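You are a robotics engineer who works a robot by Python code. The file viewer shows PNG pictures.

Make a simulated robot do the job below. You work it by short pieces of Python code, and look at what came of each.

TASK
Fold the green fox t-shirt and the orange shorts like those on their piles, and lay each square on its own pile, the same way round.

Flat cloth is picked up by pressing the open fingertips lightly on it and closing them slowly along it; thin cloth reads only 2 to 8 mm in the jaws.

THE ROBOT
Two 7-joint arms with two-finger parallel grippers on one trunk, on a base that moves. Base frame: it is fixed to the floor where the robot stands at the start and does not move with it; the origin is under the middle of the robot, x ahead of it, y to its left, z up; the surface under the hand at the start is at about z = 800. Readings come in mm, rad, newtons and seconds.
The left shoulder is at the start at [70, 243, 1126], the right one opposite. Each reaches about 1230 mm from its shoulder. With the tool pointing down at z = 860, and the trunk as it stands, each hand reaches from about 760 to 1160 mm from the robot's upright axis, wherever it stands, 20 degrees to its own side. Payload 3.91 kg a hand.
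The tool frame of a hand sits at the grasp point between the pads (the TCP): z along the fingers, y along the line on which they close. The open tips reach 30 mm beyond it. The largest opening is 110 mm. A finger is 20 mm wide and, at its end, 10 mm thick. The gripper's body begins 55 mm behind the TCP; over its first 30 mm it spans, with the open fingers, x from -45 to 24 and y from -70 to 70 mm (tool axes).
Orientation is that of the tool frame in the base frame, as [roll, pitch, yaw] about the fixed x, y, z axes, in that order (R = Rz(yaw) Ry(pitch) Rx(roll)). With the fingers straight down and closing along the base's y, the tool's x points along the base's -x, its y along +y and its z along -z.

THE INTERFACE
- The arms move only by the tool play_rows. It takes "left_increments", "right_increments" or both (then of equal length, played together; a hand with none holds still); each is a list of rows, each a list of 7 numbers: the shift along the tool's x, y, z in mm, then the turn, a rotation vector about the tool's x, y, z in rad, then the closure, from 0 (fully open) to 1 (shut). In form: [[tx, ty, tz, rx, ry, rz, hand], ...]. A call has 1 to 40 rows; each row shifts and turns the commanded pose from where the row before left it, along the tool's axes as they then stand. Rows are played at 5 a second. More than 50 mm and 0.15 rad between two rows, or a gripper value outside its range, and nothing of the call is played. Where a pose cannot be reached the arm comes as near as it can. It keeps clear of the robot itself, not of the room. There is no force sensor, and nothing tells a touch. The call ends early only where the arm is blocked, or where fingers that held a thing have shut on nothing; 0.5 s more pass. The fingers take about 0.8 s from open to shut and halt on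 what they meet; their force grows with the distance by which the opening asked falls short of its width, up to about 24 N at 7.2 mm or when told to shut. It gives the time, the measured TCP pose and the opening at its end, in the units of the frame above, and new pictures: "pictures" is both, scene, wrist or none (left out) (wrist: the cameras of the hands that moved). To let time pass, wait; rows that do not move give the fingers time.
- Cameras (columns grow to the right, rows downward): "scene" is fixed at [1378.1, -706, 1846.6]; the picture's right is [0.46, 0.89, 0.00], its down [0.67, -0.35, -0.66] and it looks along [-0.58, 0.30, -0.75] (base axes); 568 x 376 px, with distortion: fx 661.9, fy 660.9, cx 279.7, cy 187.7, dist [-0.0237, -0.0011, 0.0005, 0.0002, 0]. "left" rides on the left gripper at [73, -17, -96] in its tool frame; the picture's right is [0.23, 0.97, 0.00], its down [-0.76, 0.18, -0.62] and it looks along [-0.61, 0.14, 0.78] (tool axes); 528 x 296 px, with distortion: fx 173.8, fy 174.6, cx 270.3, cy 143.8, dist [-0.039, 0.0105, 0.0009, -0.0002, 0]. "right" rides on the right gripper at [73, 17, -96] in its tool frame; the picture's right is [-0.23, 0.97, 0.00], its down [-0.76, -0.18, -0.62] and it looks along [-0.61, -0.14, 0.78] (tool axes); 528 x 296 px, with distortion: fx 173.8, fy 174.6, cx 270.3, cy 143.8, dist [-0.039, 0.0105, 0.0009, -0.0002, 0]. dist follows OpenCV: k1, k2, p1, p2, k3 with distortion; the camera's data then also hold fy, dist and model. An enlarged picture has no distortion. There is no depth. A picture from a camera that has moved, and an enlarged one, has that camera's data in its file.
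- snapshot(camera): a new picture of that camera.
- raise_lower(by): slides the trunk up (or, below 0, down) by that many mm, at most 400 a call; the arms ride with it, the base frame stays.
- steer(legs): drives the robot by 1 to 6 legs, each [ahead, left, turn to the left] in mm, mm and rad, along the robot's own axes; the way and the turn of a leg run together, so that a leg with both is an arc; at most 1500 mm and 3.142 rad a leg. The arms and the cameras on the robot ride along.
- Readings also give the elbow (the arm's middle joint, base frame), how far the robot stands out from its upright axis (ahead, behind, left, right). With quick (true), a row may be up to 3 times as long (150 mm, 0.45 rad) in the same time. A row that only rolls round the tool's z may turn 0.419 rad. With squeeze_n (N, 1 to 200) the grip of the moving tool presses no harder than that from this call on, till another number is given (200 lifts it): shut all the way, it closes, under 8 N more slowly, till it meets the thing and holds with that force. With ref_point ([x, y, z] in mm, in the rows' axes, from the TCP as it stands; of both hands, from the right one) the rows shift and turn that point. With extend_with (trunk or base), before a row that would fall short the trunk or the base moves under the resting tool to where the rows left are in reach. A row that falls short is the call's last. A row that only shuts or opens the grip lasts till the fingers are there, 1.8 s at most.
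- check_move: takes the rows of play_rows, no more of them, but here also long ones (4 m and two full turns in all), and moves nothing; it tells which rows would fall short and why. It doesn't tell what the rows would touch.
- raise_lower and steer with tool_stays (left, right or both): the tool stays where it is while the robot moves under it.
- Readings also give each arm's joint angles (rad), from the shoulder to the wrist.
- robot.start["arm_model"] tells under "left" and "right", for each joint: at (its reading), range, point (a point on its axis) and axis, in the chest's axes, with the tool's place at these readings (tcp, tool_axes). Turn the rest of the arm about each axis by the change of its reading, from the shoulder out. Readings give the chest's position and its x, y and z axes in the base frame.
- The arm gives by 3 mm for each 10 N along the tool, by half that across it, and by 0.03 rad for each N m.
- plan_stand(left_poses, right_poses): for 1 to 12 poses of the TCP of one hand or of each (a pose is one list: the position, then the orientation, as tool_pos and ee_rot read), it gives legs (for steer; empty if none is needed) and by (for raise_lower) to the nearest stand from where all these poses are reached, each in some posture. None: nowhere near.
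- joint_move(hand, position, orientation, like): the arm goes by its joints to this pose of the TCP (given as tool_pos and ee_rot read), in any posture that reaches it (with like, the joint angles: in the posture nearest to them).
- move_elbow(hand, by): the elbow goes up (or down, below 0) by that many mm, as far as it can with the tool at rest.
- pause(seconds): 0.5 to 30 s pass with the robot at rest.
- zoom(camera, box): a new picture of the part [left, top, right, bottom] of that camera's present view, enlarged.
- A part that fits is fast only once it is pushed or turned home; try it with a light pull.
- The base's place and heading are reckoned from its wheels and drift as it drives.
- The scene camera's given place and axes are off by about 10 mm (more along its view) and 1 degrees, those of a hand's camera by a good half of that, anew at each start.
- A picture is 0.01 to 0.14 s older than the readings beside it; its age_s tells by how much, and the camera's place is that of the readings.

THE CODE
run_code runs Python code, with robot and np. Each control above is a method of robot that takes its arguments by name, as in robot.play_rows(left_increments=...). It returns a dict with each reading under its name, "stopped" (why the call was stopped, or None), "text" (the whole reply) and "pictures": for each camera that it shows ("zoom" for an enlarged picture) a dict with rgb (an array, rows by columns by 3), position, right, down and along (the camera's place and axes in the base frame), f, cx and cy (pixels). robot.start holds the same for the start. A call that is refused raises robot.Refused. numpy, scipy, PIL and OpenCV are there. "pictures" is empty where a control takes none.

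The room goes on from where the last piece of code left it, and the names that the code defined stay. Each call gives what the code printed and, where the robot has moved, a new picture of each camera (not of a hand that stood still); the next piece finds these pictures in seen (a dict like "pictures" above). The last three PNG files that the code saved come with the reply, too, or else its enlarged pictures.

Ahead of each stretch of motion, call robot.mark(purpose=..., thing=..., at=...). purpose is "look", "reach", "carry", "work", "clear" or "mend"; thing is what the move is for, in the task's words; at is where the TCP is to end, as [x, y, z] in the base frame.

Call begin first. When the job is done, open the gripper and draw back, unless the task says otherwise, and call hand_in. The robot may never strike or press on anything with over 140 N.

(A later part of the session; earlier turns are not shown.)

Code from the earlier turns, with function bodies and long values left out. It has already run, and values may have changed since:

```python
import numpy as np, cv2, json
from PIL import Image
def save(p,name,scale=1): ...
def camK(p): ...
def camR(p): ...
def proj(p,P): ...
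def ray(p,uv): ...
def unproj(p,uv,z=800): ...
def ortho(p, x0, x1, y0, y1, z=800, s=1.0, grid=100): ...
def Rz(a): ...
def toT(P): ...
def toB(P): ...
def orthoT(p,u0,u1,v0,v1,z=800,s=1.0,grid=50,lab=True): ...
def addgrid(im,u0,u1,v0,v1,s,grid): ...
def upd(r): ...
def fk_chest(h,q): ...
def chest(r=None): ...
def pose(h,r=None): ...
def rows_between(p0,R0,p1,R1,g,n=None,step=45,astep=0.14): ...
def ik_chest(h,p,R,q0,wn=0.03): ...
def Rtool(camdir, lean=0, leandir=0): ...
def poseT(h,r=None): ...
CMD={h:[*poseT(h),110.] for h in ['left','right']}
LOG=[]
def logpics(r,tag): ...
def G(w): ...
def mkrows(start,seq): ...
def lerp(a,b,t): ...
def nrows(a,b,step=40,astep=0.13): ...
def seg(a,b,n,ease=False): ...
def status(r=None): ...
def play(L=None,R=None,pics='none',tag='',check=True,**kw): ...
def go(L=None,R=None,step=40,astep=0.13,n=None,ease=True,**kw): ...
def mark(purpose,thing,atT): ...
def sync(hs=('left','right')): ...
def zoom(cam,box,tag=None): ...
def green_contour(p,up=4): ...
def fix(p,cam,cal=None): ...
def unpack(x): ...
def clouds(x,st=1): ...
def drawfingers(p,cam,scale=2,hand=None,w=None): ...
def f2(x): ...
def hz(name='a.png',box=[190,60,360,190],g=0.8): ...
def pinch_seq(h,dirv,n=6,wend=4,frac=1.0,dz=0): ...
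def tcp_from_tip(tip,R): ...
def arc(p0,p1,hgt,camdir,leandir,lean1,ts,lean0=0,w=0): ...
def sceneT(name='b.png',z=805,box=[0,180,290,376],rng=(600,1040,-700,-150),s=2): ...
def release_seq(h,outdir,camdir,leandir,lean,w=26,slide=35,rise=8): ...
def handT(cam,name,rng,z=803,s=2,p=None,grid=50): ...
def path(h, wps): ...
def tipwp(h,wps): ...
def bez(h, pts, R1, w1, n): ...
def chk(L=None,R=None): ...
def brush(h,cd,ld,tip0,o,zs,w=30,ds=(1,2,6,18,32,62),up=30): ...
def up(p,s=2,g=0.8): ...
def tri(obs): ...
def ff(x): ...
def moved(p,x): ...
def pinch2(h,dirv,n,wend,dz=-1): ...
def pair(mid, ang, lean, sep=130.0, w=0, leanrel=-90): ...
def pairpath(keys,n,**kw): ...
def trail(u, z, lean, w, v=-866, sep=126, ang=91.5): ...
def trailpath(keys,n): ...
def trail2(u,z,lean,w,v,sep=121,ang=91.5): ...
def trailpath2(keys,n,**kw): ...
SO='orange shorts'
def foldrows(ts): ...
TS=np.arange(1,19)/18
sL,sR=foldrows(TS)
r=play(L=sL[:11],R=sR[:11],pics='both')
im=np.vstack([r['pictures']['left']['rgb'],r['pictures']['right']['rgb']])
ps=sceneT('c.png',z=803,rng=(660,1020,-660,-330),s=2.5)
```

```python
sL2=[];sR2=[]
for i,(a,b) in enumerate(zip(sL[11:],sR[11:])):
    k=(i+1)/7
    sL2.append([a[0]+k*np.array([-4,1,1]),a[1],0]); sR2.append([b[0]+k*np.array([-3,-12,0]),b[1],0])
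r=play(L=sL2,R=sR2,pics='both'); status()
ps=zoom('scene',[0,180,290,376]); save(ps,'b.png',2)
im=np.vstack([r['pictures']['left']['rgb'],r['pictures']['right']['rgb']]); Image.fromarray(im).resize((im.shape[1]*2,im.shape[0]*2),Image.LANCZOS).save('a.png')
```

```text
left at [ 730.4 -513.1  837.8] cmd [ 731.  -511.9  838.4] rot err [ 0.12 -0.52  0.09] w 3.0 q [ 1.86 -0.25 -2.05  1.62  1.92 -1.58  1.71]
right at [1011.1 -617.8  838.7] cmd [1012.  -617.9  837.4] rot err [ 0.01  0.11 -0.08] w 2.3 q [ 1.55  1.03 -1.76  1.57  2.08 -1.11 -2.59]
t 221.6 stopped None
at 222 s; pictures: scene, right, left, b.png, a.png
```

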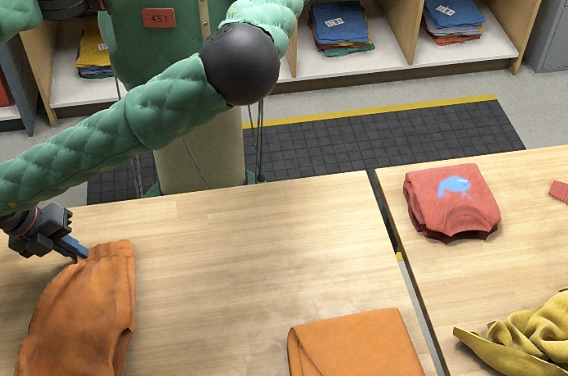

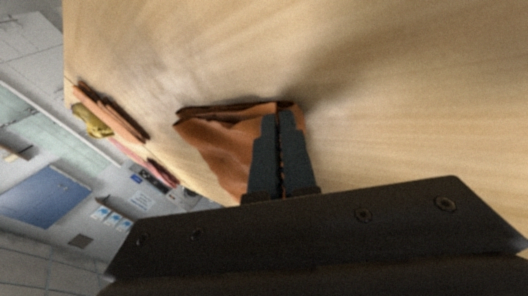

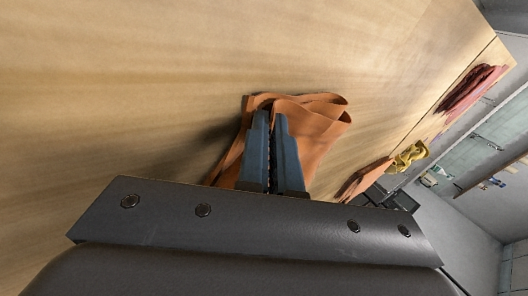

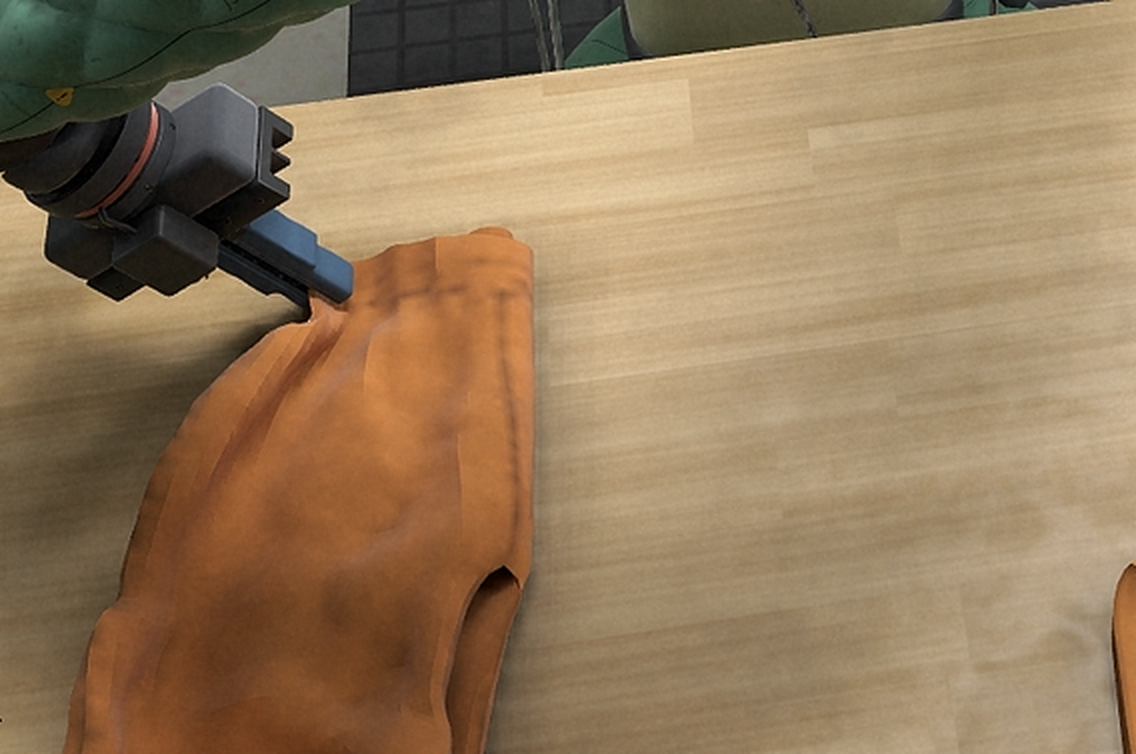

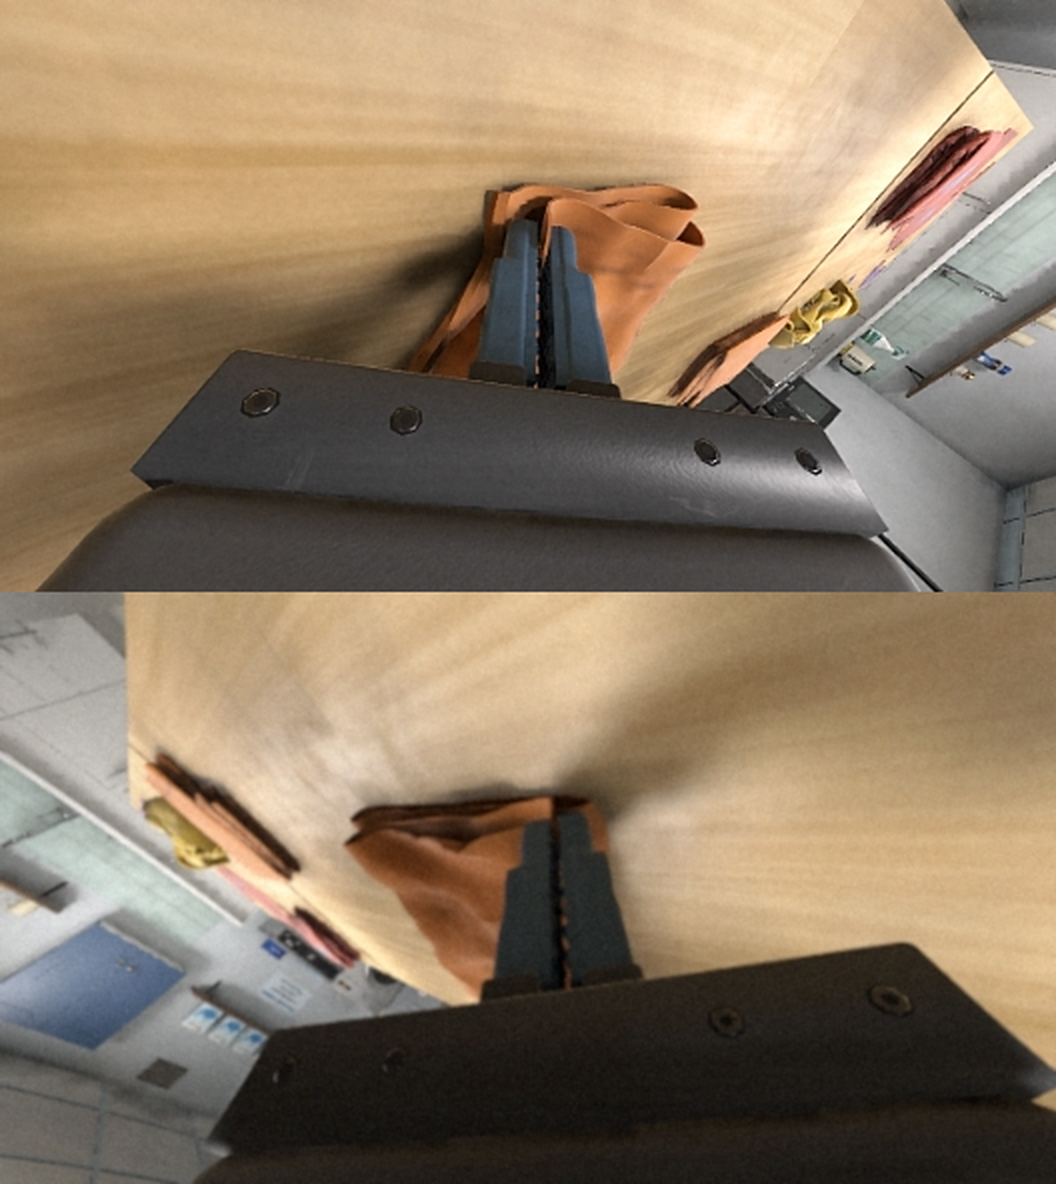

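```python
pl=zoom('left',[200,70,370,170]); pr=zoom('right',[160,70,330,170])
im=np.vstack([pl['rgb'],pr['rgb']]); im=(255*(im/255.)**0.8).astype(np.uint8); Image.fromarray(im).resize((im.shape[1]*2,im.shape[0]*2),Image.LANCZOS).save('a.png')
ps=sceneT('b.png',z=812,box=[0,210,200,376],rng=(660,1020,-660,-330),s=2.5)
```

```text
at 222 s; pictures: a.png, b.png
```

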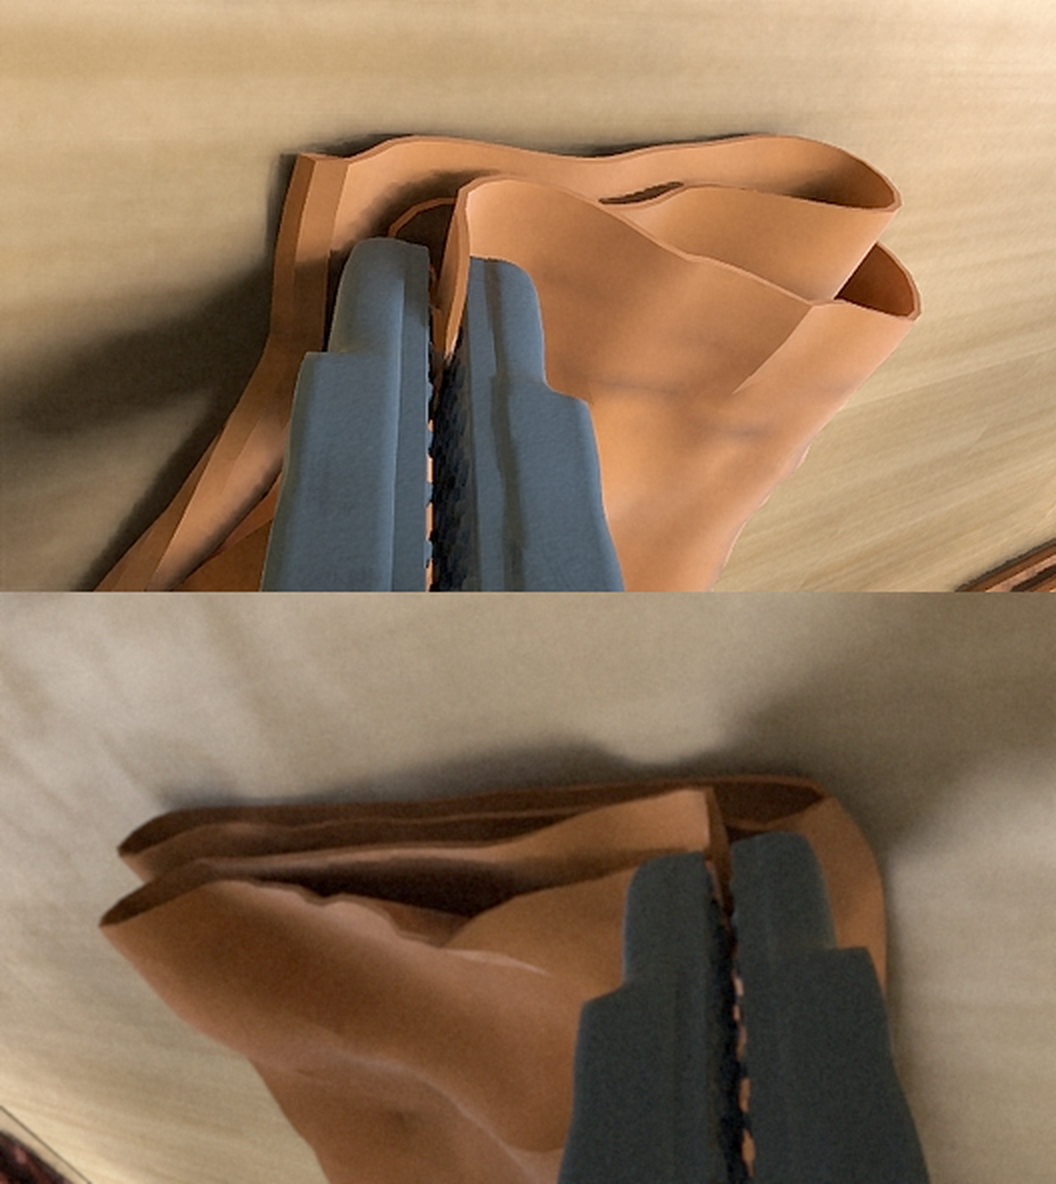

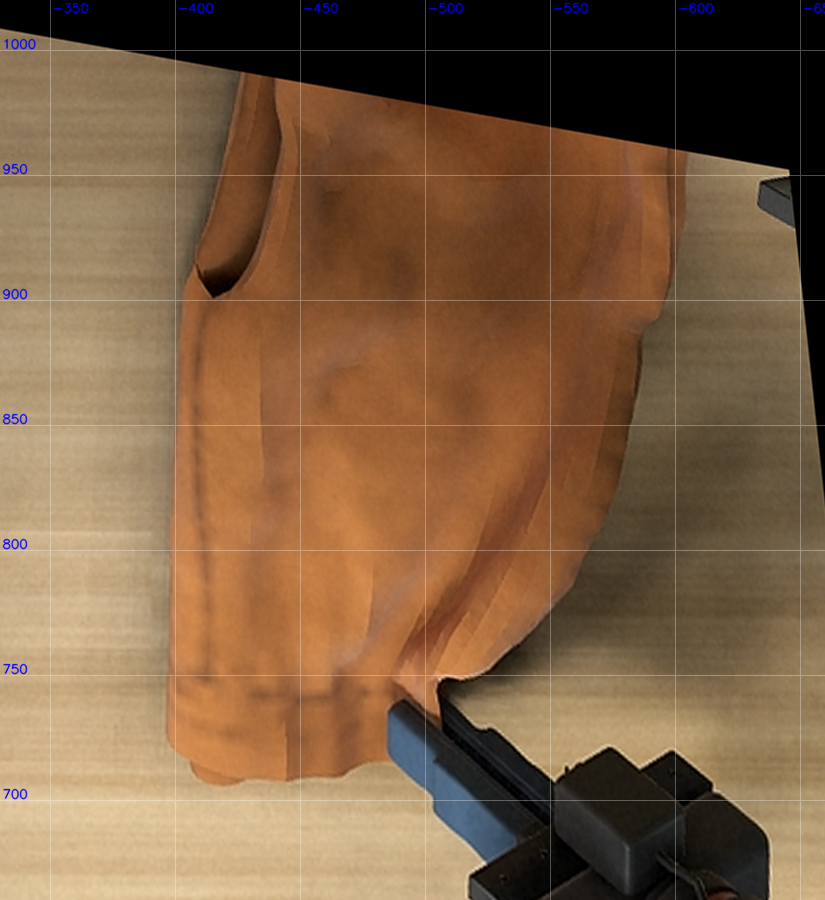

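```python
mark('clear',SO,[1012,-660,875])
tL=CMD['left'][0]+30*CMD['left'][1][:,2]; tR=CMD['right'][0]+30*CMD['right'][1][:,2]; print(tL,tR)
zs=(814,814,812.5,811,810.5,842)
sL=tipwp('left',brush('left',180,-90,tL,(0,-1,0),zs,ds=(1,2,7,20,36,62)))
oR=np.array([-np.sin(np.radians(10)),-np.cos(np.radians(10)),0])
sR=tipwp('right',brush('right',-10,-90,tR,oR,(813,813,811.5,810,809.5,842),ds=(1,2,7,19,33,58)))
r=play(L=sL,R=sR,pics='both'); status()
ps=sceneT('b.png',z=812,box=[0,210,200,376],rng=(660,1020,-660,-330),s=2.5)
im=np.vstack([r['pictures']['left']['rgb'],r['pictures']['right']['rgb']]); Image.fromarray(im).resize((im.shape[1]*2,im.shape[0]*2),Image.LANCZOS).save('a.png')
```

```text
[ 731. -496.  813.] [1012. -602.  812.]
left at [ 729.7 -558.9  871.3] cmd [ 731. -558.  872.] rot err [ 0.49 -0.29 -0.31] w 30.1 q [ 1.82 -0.09 -1.89  1.75  1.75 -1.2   1.76]
right at [1001.8 -658.2  873.2] cmd [1001.9 -659.1  872. ] rot err [-0.11 -0.1  -0.19] w 30.4 q [ 1.78  0.98 -1.96  1.66  1.66 -1.34 -2.31]
t 223.8 stopped None
at 224 s; pictures: scene, right, left, b.png, a.png
```

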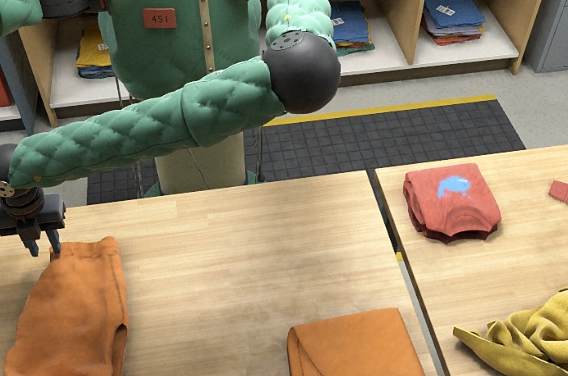

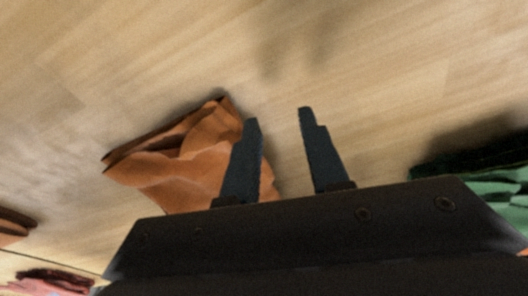

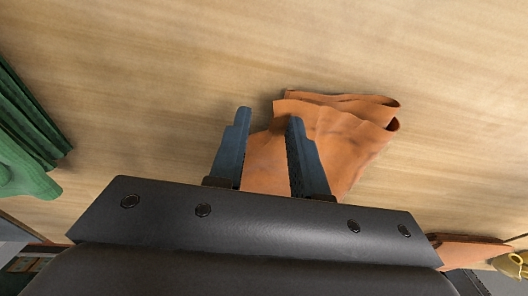

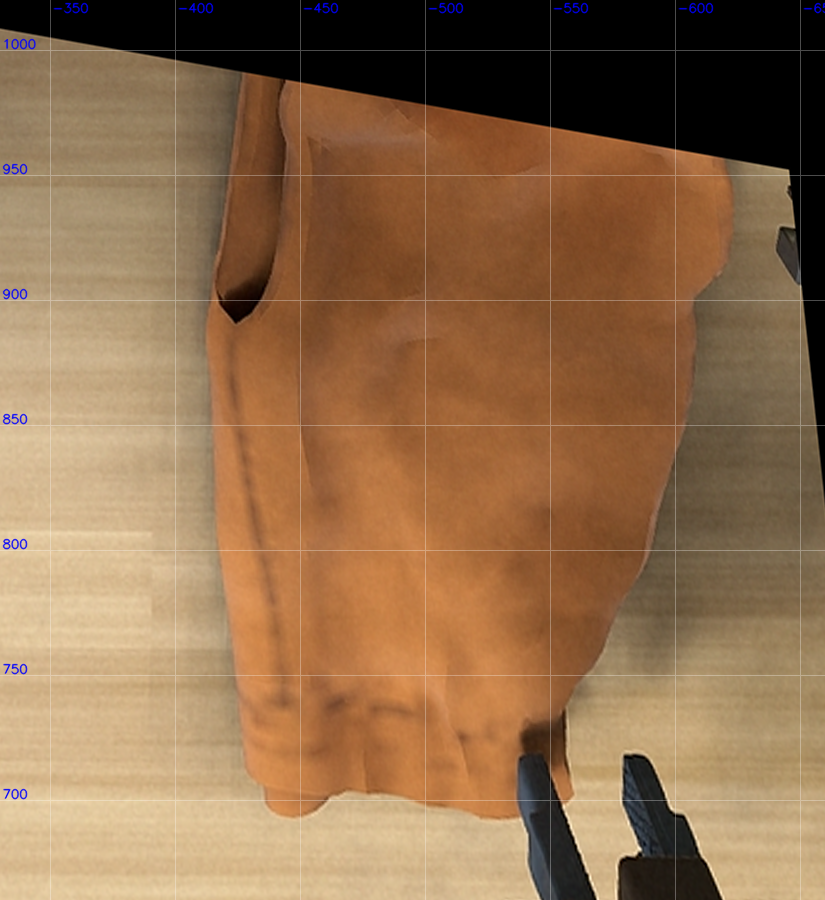

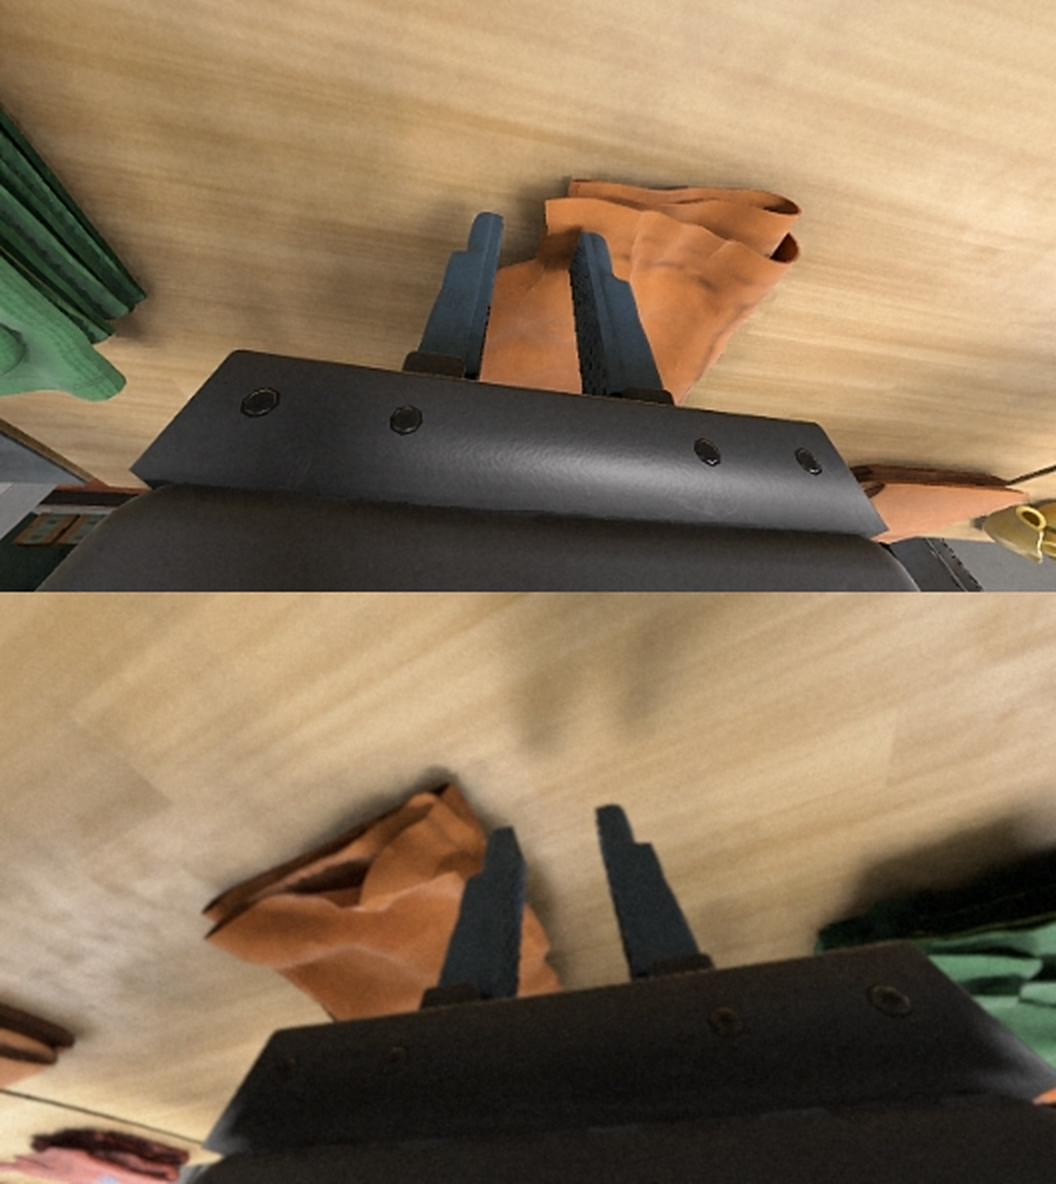

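```python
prh=zoom('right',[90,80,290,200]); save(prh,'a.png',2)
plh=zoom('left',[240,75,420,175]); save(plh,'c.png',2)
handT('right','b.png',(880,1080,-680,-400),z=808,s=3,grid=20)
print([(l['tag'],l['cam']) for l in LOG[-16:]])
```

```text
[('', 'right'), ('', 'scene'), ('', 'right'), ('', 'left'), ('', 'scene'), ('', 'right'), ('', 'left'), ('', 'scene'), ('', 'right'), ('', 'left'), ('', 'scene'), ('', 'right'), ('', 'left'), ('', 'scene'), ('', 'right'), ('', 'left')]
at 224 s; pictures: a.png, c.png, b.png
```

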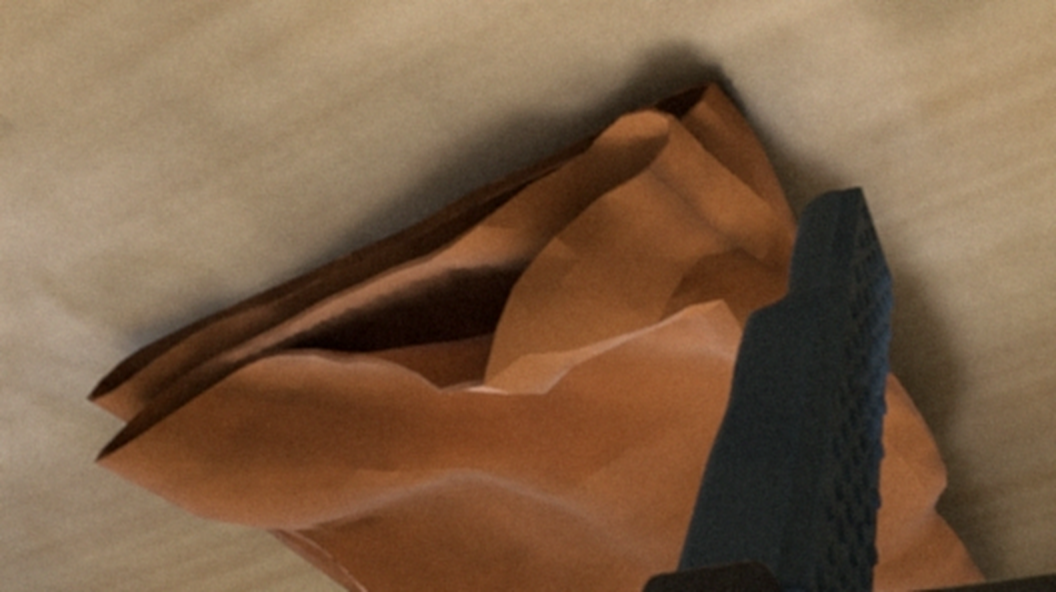

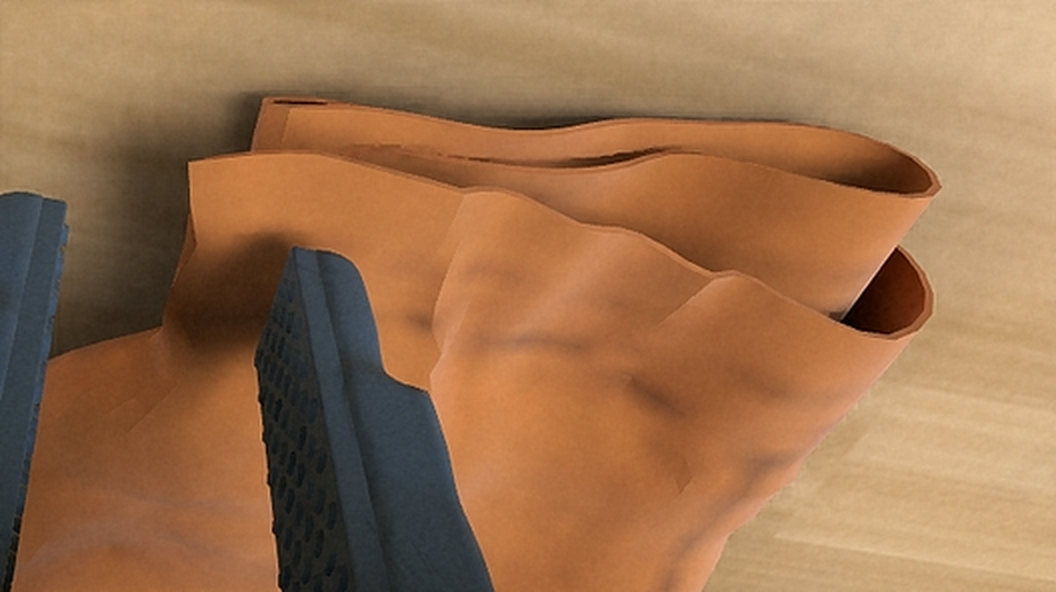

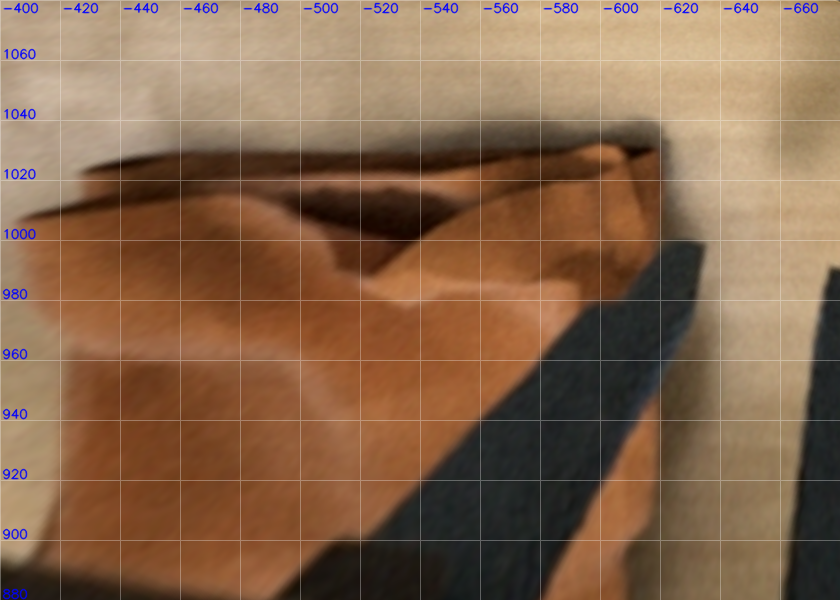

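```python
handT('left','a.png',(670,830,-600,-390),z=803,s=4,grid=20,p=plh)
rs=[(i,l) for i,l in enumerate(LOG) if l['cam']=='right'][-10:]
for i,l in rs: print(i,toT(l['p']['position']).round(0))
ims=[]
for i,l in rs:
    pos=toT(l['p']['position'])
    if pos[0]>1070 and pos[1]>-320: ims.append(orthoT(fix(l['p'],'right'),900,1200,-190,110,z=828,s=2,grid=50))
Image.fromarray(np.hstack(ims)).save('b.png')
```

```text
106 [1118. -419. 1063.]
108 [1082. -615.  929.]
116 [1095. -302.  991.]
119 [1028. -356.  972.]
121 [1016. -351.  931.]
123 [1008. -353.  933.]
126 [1088. -219.  976.]
129 [1087. -538. 1076.]
132 [1082. -694.  905.]
135 [1073. -688.  970.]
at 224 s; pictures: a.png, b.png
```

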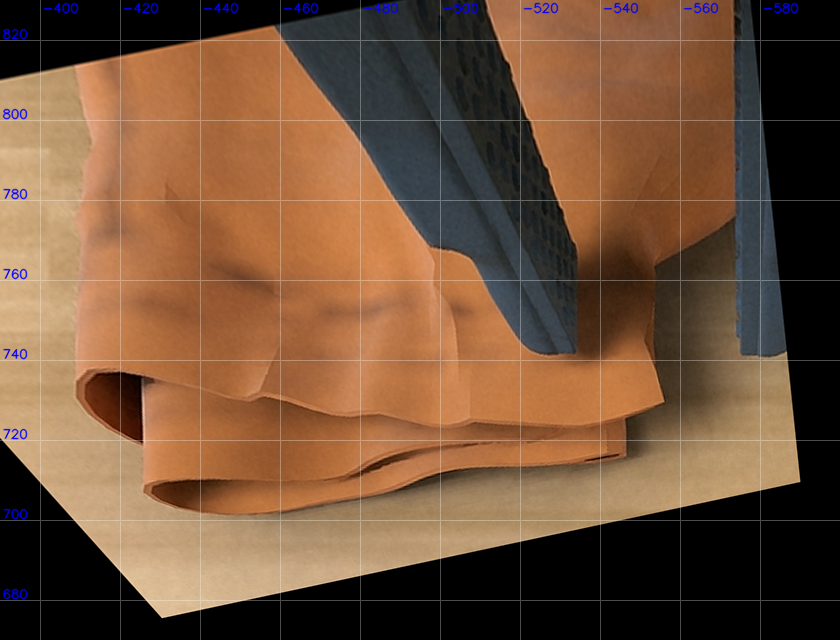

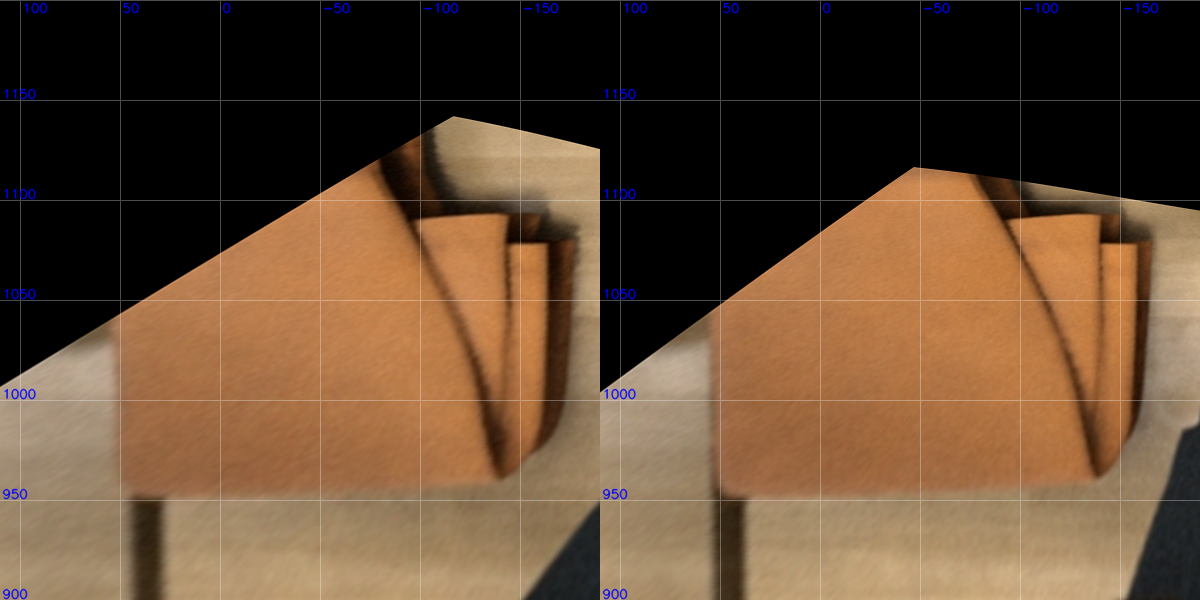

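```python
mark('reach',SO,[716,-486,862])
sL=bez('left',[(726,-530,880),(716,-486,862)],Rtool(95),44,11)
sR=bez('right',[(1000,-640,900),(998,-552,892)],Rtool(-88),12,11)
r=play(L=sL,R=sR,pics='both'); status()
pl=zoom('left',[180,50,380,190]); pr=zoom('right',[170,30,390,190]); save(pl,'a.png',2); save(pr,'b.png',2)
```

```text
left at [ 714.9 -486.9  861.2] cmd [ 716. -486.  862.] rot err [ 0.32 -0.35  0.01] w 43.0 q [ 1.77  0.04 -1.87  1.91  1.65 -1.24  0.34]
right at [ 997.7 -551.3  893.1] cmd [ 998. -552.  892.] rot err [-0.01  0.32 -0.23] w 13.3 q [ 1.82  0.85 -1.98  1.71  1.7  -1.33 -0.78]
t 226.6 stopped None
at 227 s; pictures: scene, right, left, a.png, b.png
```

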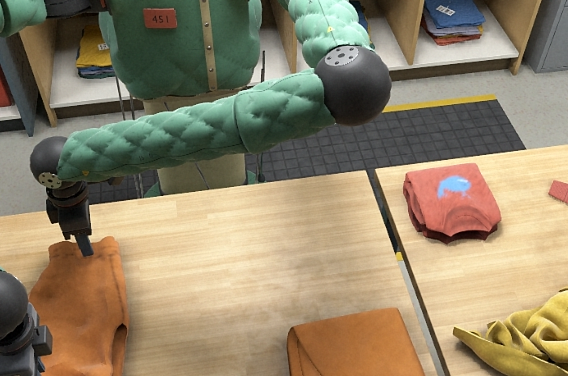

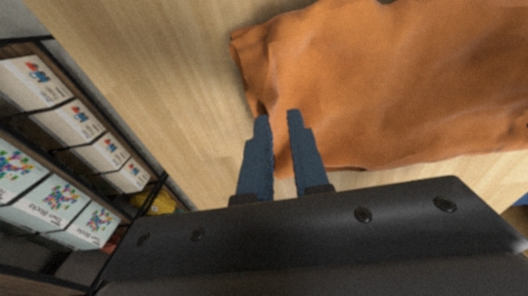

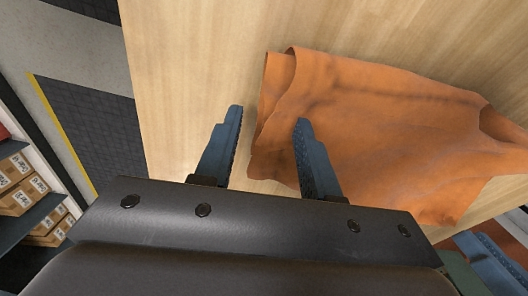

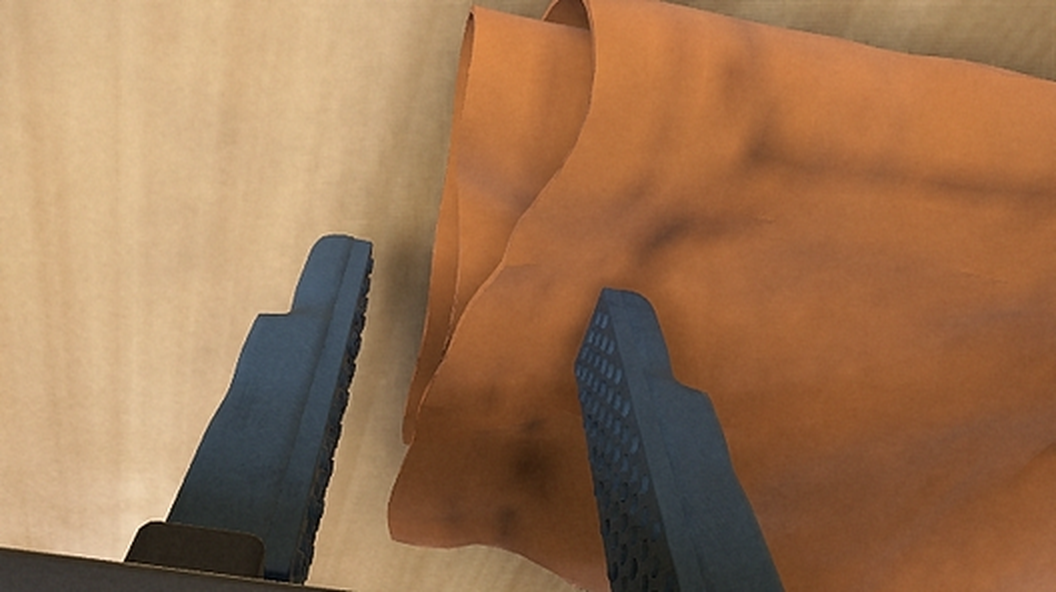

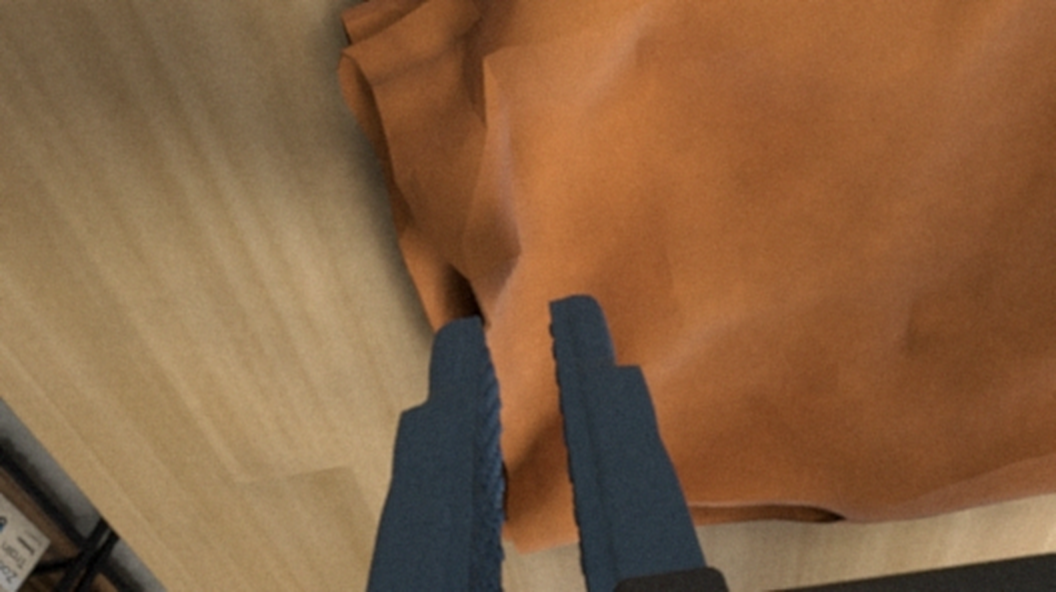

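```python
f1=fix(prh,'right'); f2=fix(pr,'right')
for a,b in [((722,300),(485,58)),((548,392),(521,252)),((485,388),(490,322)),((660,160),(385,130)),((668,115),(345,52)),((715,84),(342,14)),((97,461),(520,552))]:
    print(tri([(f1,np.array(a)/2),(f2,np.array(b)/2)]))
g1=fix(plh,'left'); g2=fix(pl,'left')
for a,b in [((190,162),(390,535)),((263,99),(403,440)),((720,273),(505,262)),((465,192),(430,395))]:
    print(tri([(g1,np.array(a)/2),(g2,np.array(b)/2)]))
handT('left','a.png',(670,830,-600,-390),z=805,s=4,grid=20,p=pl)
handT('right','b.png',(900,1060,-660,-400),z=820,s=4,grid=20,p=pr)
```

```text
(array([ 995.  , -602.5 ,  825.78]), [0.8, 0.8])
(array([ 994.66, -561.82,  835.74]), [0.9, 0.9])
(array([1003.62, -549.84,  839.15]), [4.4, 4.4])
(array([1021.92, -593.37,  805.1 ]), [5.9, 5.9])
(array([1028.38, -607.84,  808.59]), [0.4, 0.4])
(array([1027.92, -615.37,  799.36]), [1.1, 1.1])
(array([1015.79, -445.56,  830.38]), [0.3, 0.3])
(array([ 715.19, -558.85,  830.05]), [1.9, 1.9])
(array([ 713.59, -546.86,  806.83]), [1.4, 1.4])
(array([ 717.13, -476.08,  831.18]), [0.6, 0.6])
(array([ 714.2 , -516.49,  824.19]), [1.8, 1.8])
at 227 s; pictures: a.png, b.png
```

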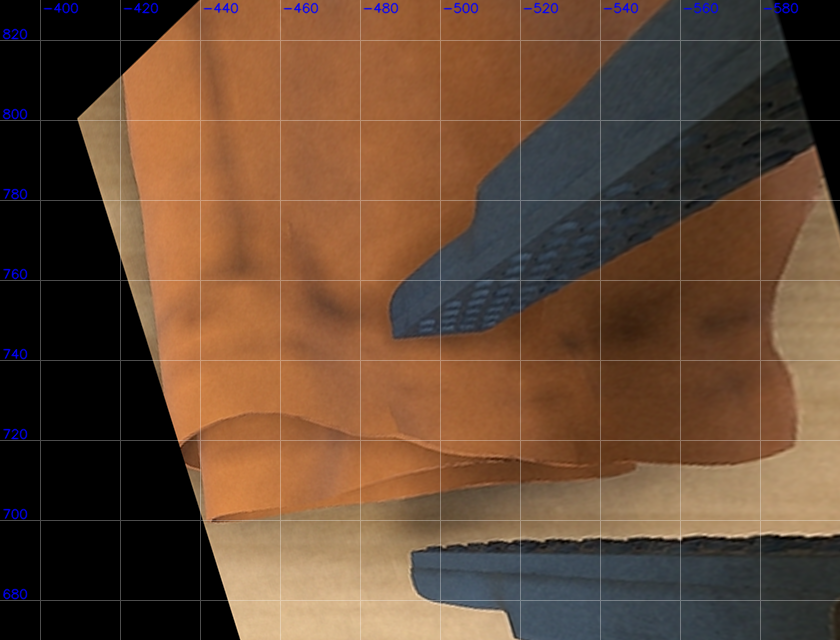

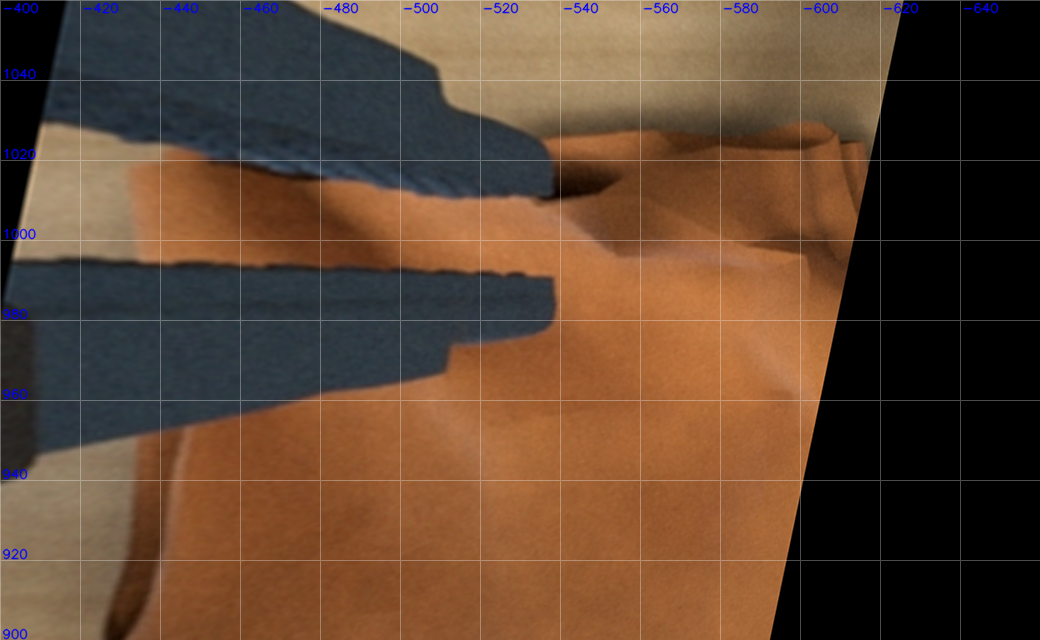

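```python
mark('work',SO,[1048,-570,839])
RL=Rtool(96); RR=Rtool(-88)
sL=path('left',[((745,-445,880),RL,44,3),((757,-427,868),RL,44,1),((757,-427,833),RL,44,4),((757,-427,833),RL,44,8)])
sR=path('right',[((955,-568,875),RR,12,3),((945,-570,841),RR,12,5),((1048,-570,839),RR,12,8)])
r=play(L=sL,R=sR,pics='both'); status()
pl=zoom('left',[150,20,420,190]); pr=zoom('right',[200,10,480,200]); save(pl,'a.png',2); save(pr,'b.png',2)
```

```text
left at [ 756.5 -427.9  835.4] cmd [ 757. -427.  833.] rot err [ 0.28  0.12 -0.31] w 43.0 q [ 1.74  0.15 -1.92  1.92  1.62 -1.22  0.26]
right at [1048.3 -568.4  840.1] cmd [1048. -570.  839.] rot err [ 0.   -0.02 -0.11] w 10.3 q [ 1.74  0.8  -1.99  1.55  1.69 -1.27 -0.88]
t 230.2 stopped None
at 231 s; pictures: scene, right, left, a.png, b.png
```

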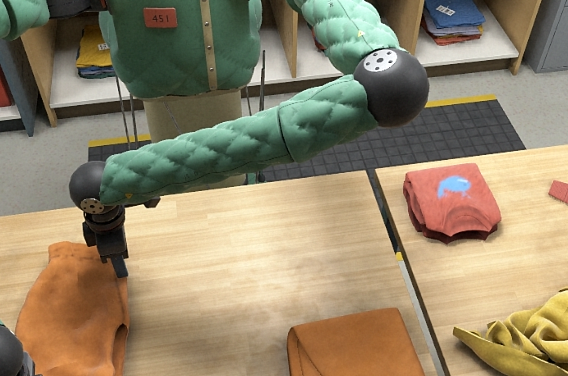

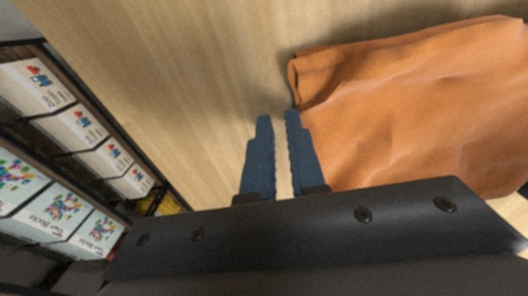

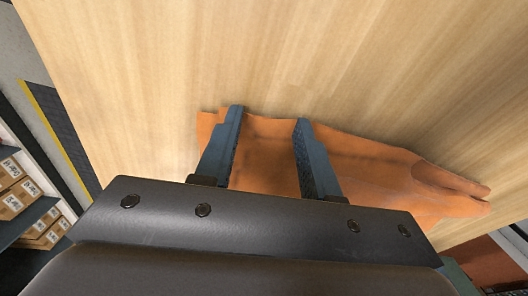

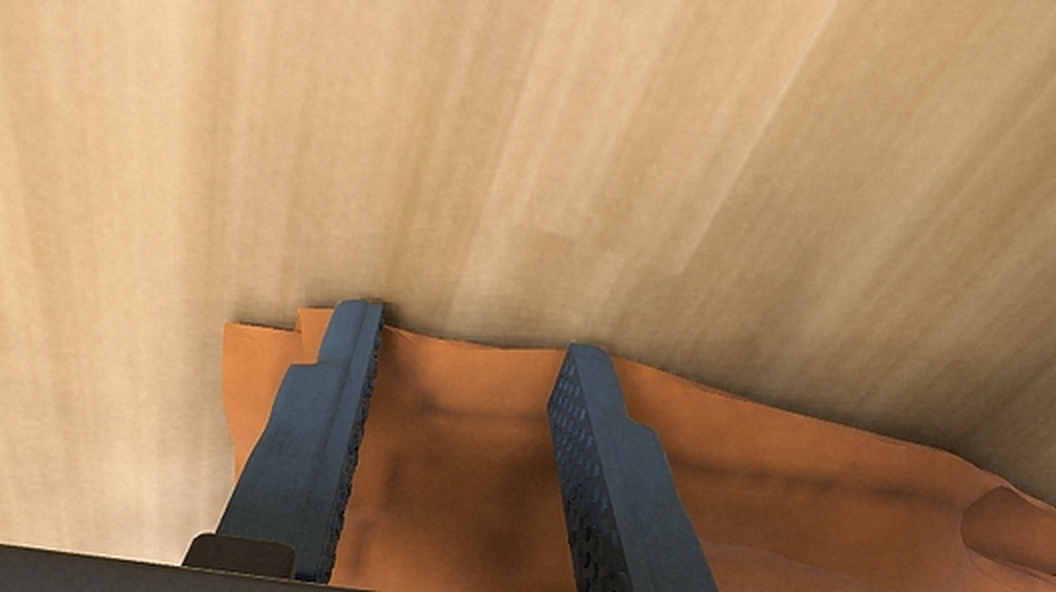

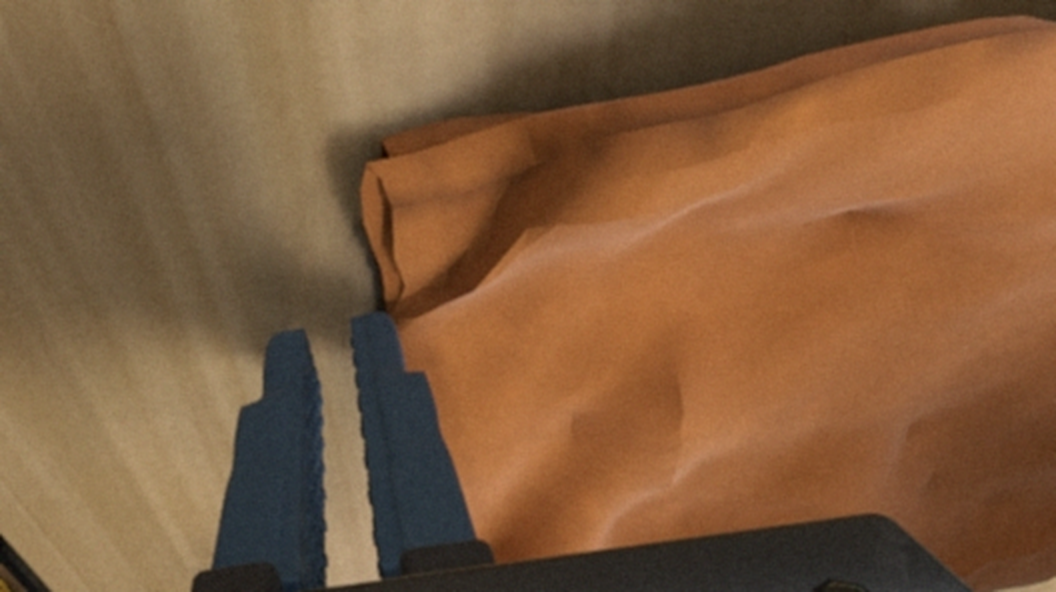

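```python
mark('work',SO,[855,-418,833])
sL=path('left',[((762,-427,866),RL,44,2),((850,-419,868),RL,44,3),((855,-418,833),RL,44,4)])
sR=path('right',[((1046,-575,866),RR,16,2),((1000,-598,866),RR,22,3),((998,-600,833.5),RR,22,4)])
r=play(L=sL,R=sR,pics='both'); status()
pl=r['pictures']['left']; save(pl,'a.png',2); pr=zoom('right',[200,10,480,200]); save(pr,'b.png',2)
ps=sceneT('c.png',z=808,box=[0,210,200,376],rng=(660,1020,-660,-330),s=2.5)
```

```text
left at [ 854.  -419.5  834.9] cmd [ 855. -418.  833.] rot err [ 0.31 -0.18 -0.31] w 43.0 q [ 1.72  0.17 -1.92  1.74  1.66 -1.24  0.05]
right at [ 997.5 -598.8  836.1] cmd [ 998.  -600.   833.5] rot err [ 0.12 -0.09 -0.11] w 20.2 q [ 1.76  0.9  -2.01  1.69  1.65 -1.26 -0.85]
t 232.8 stopped None
at 233 s; pictures: scene, right, left, a.png, b.png, c.png
```

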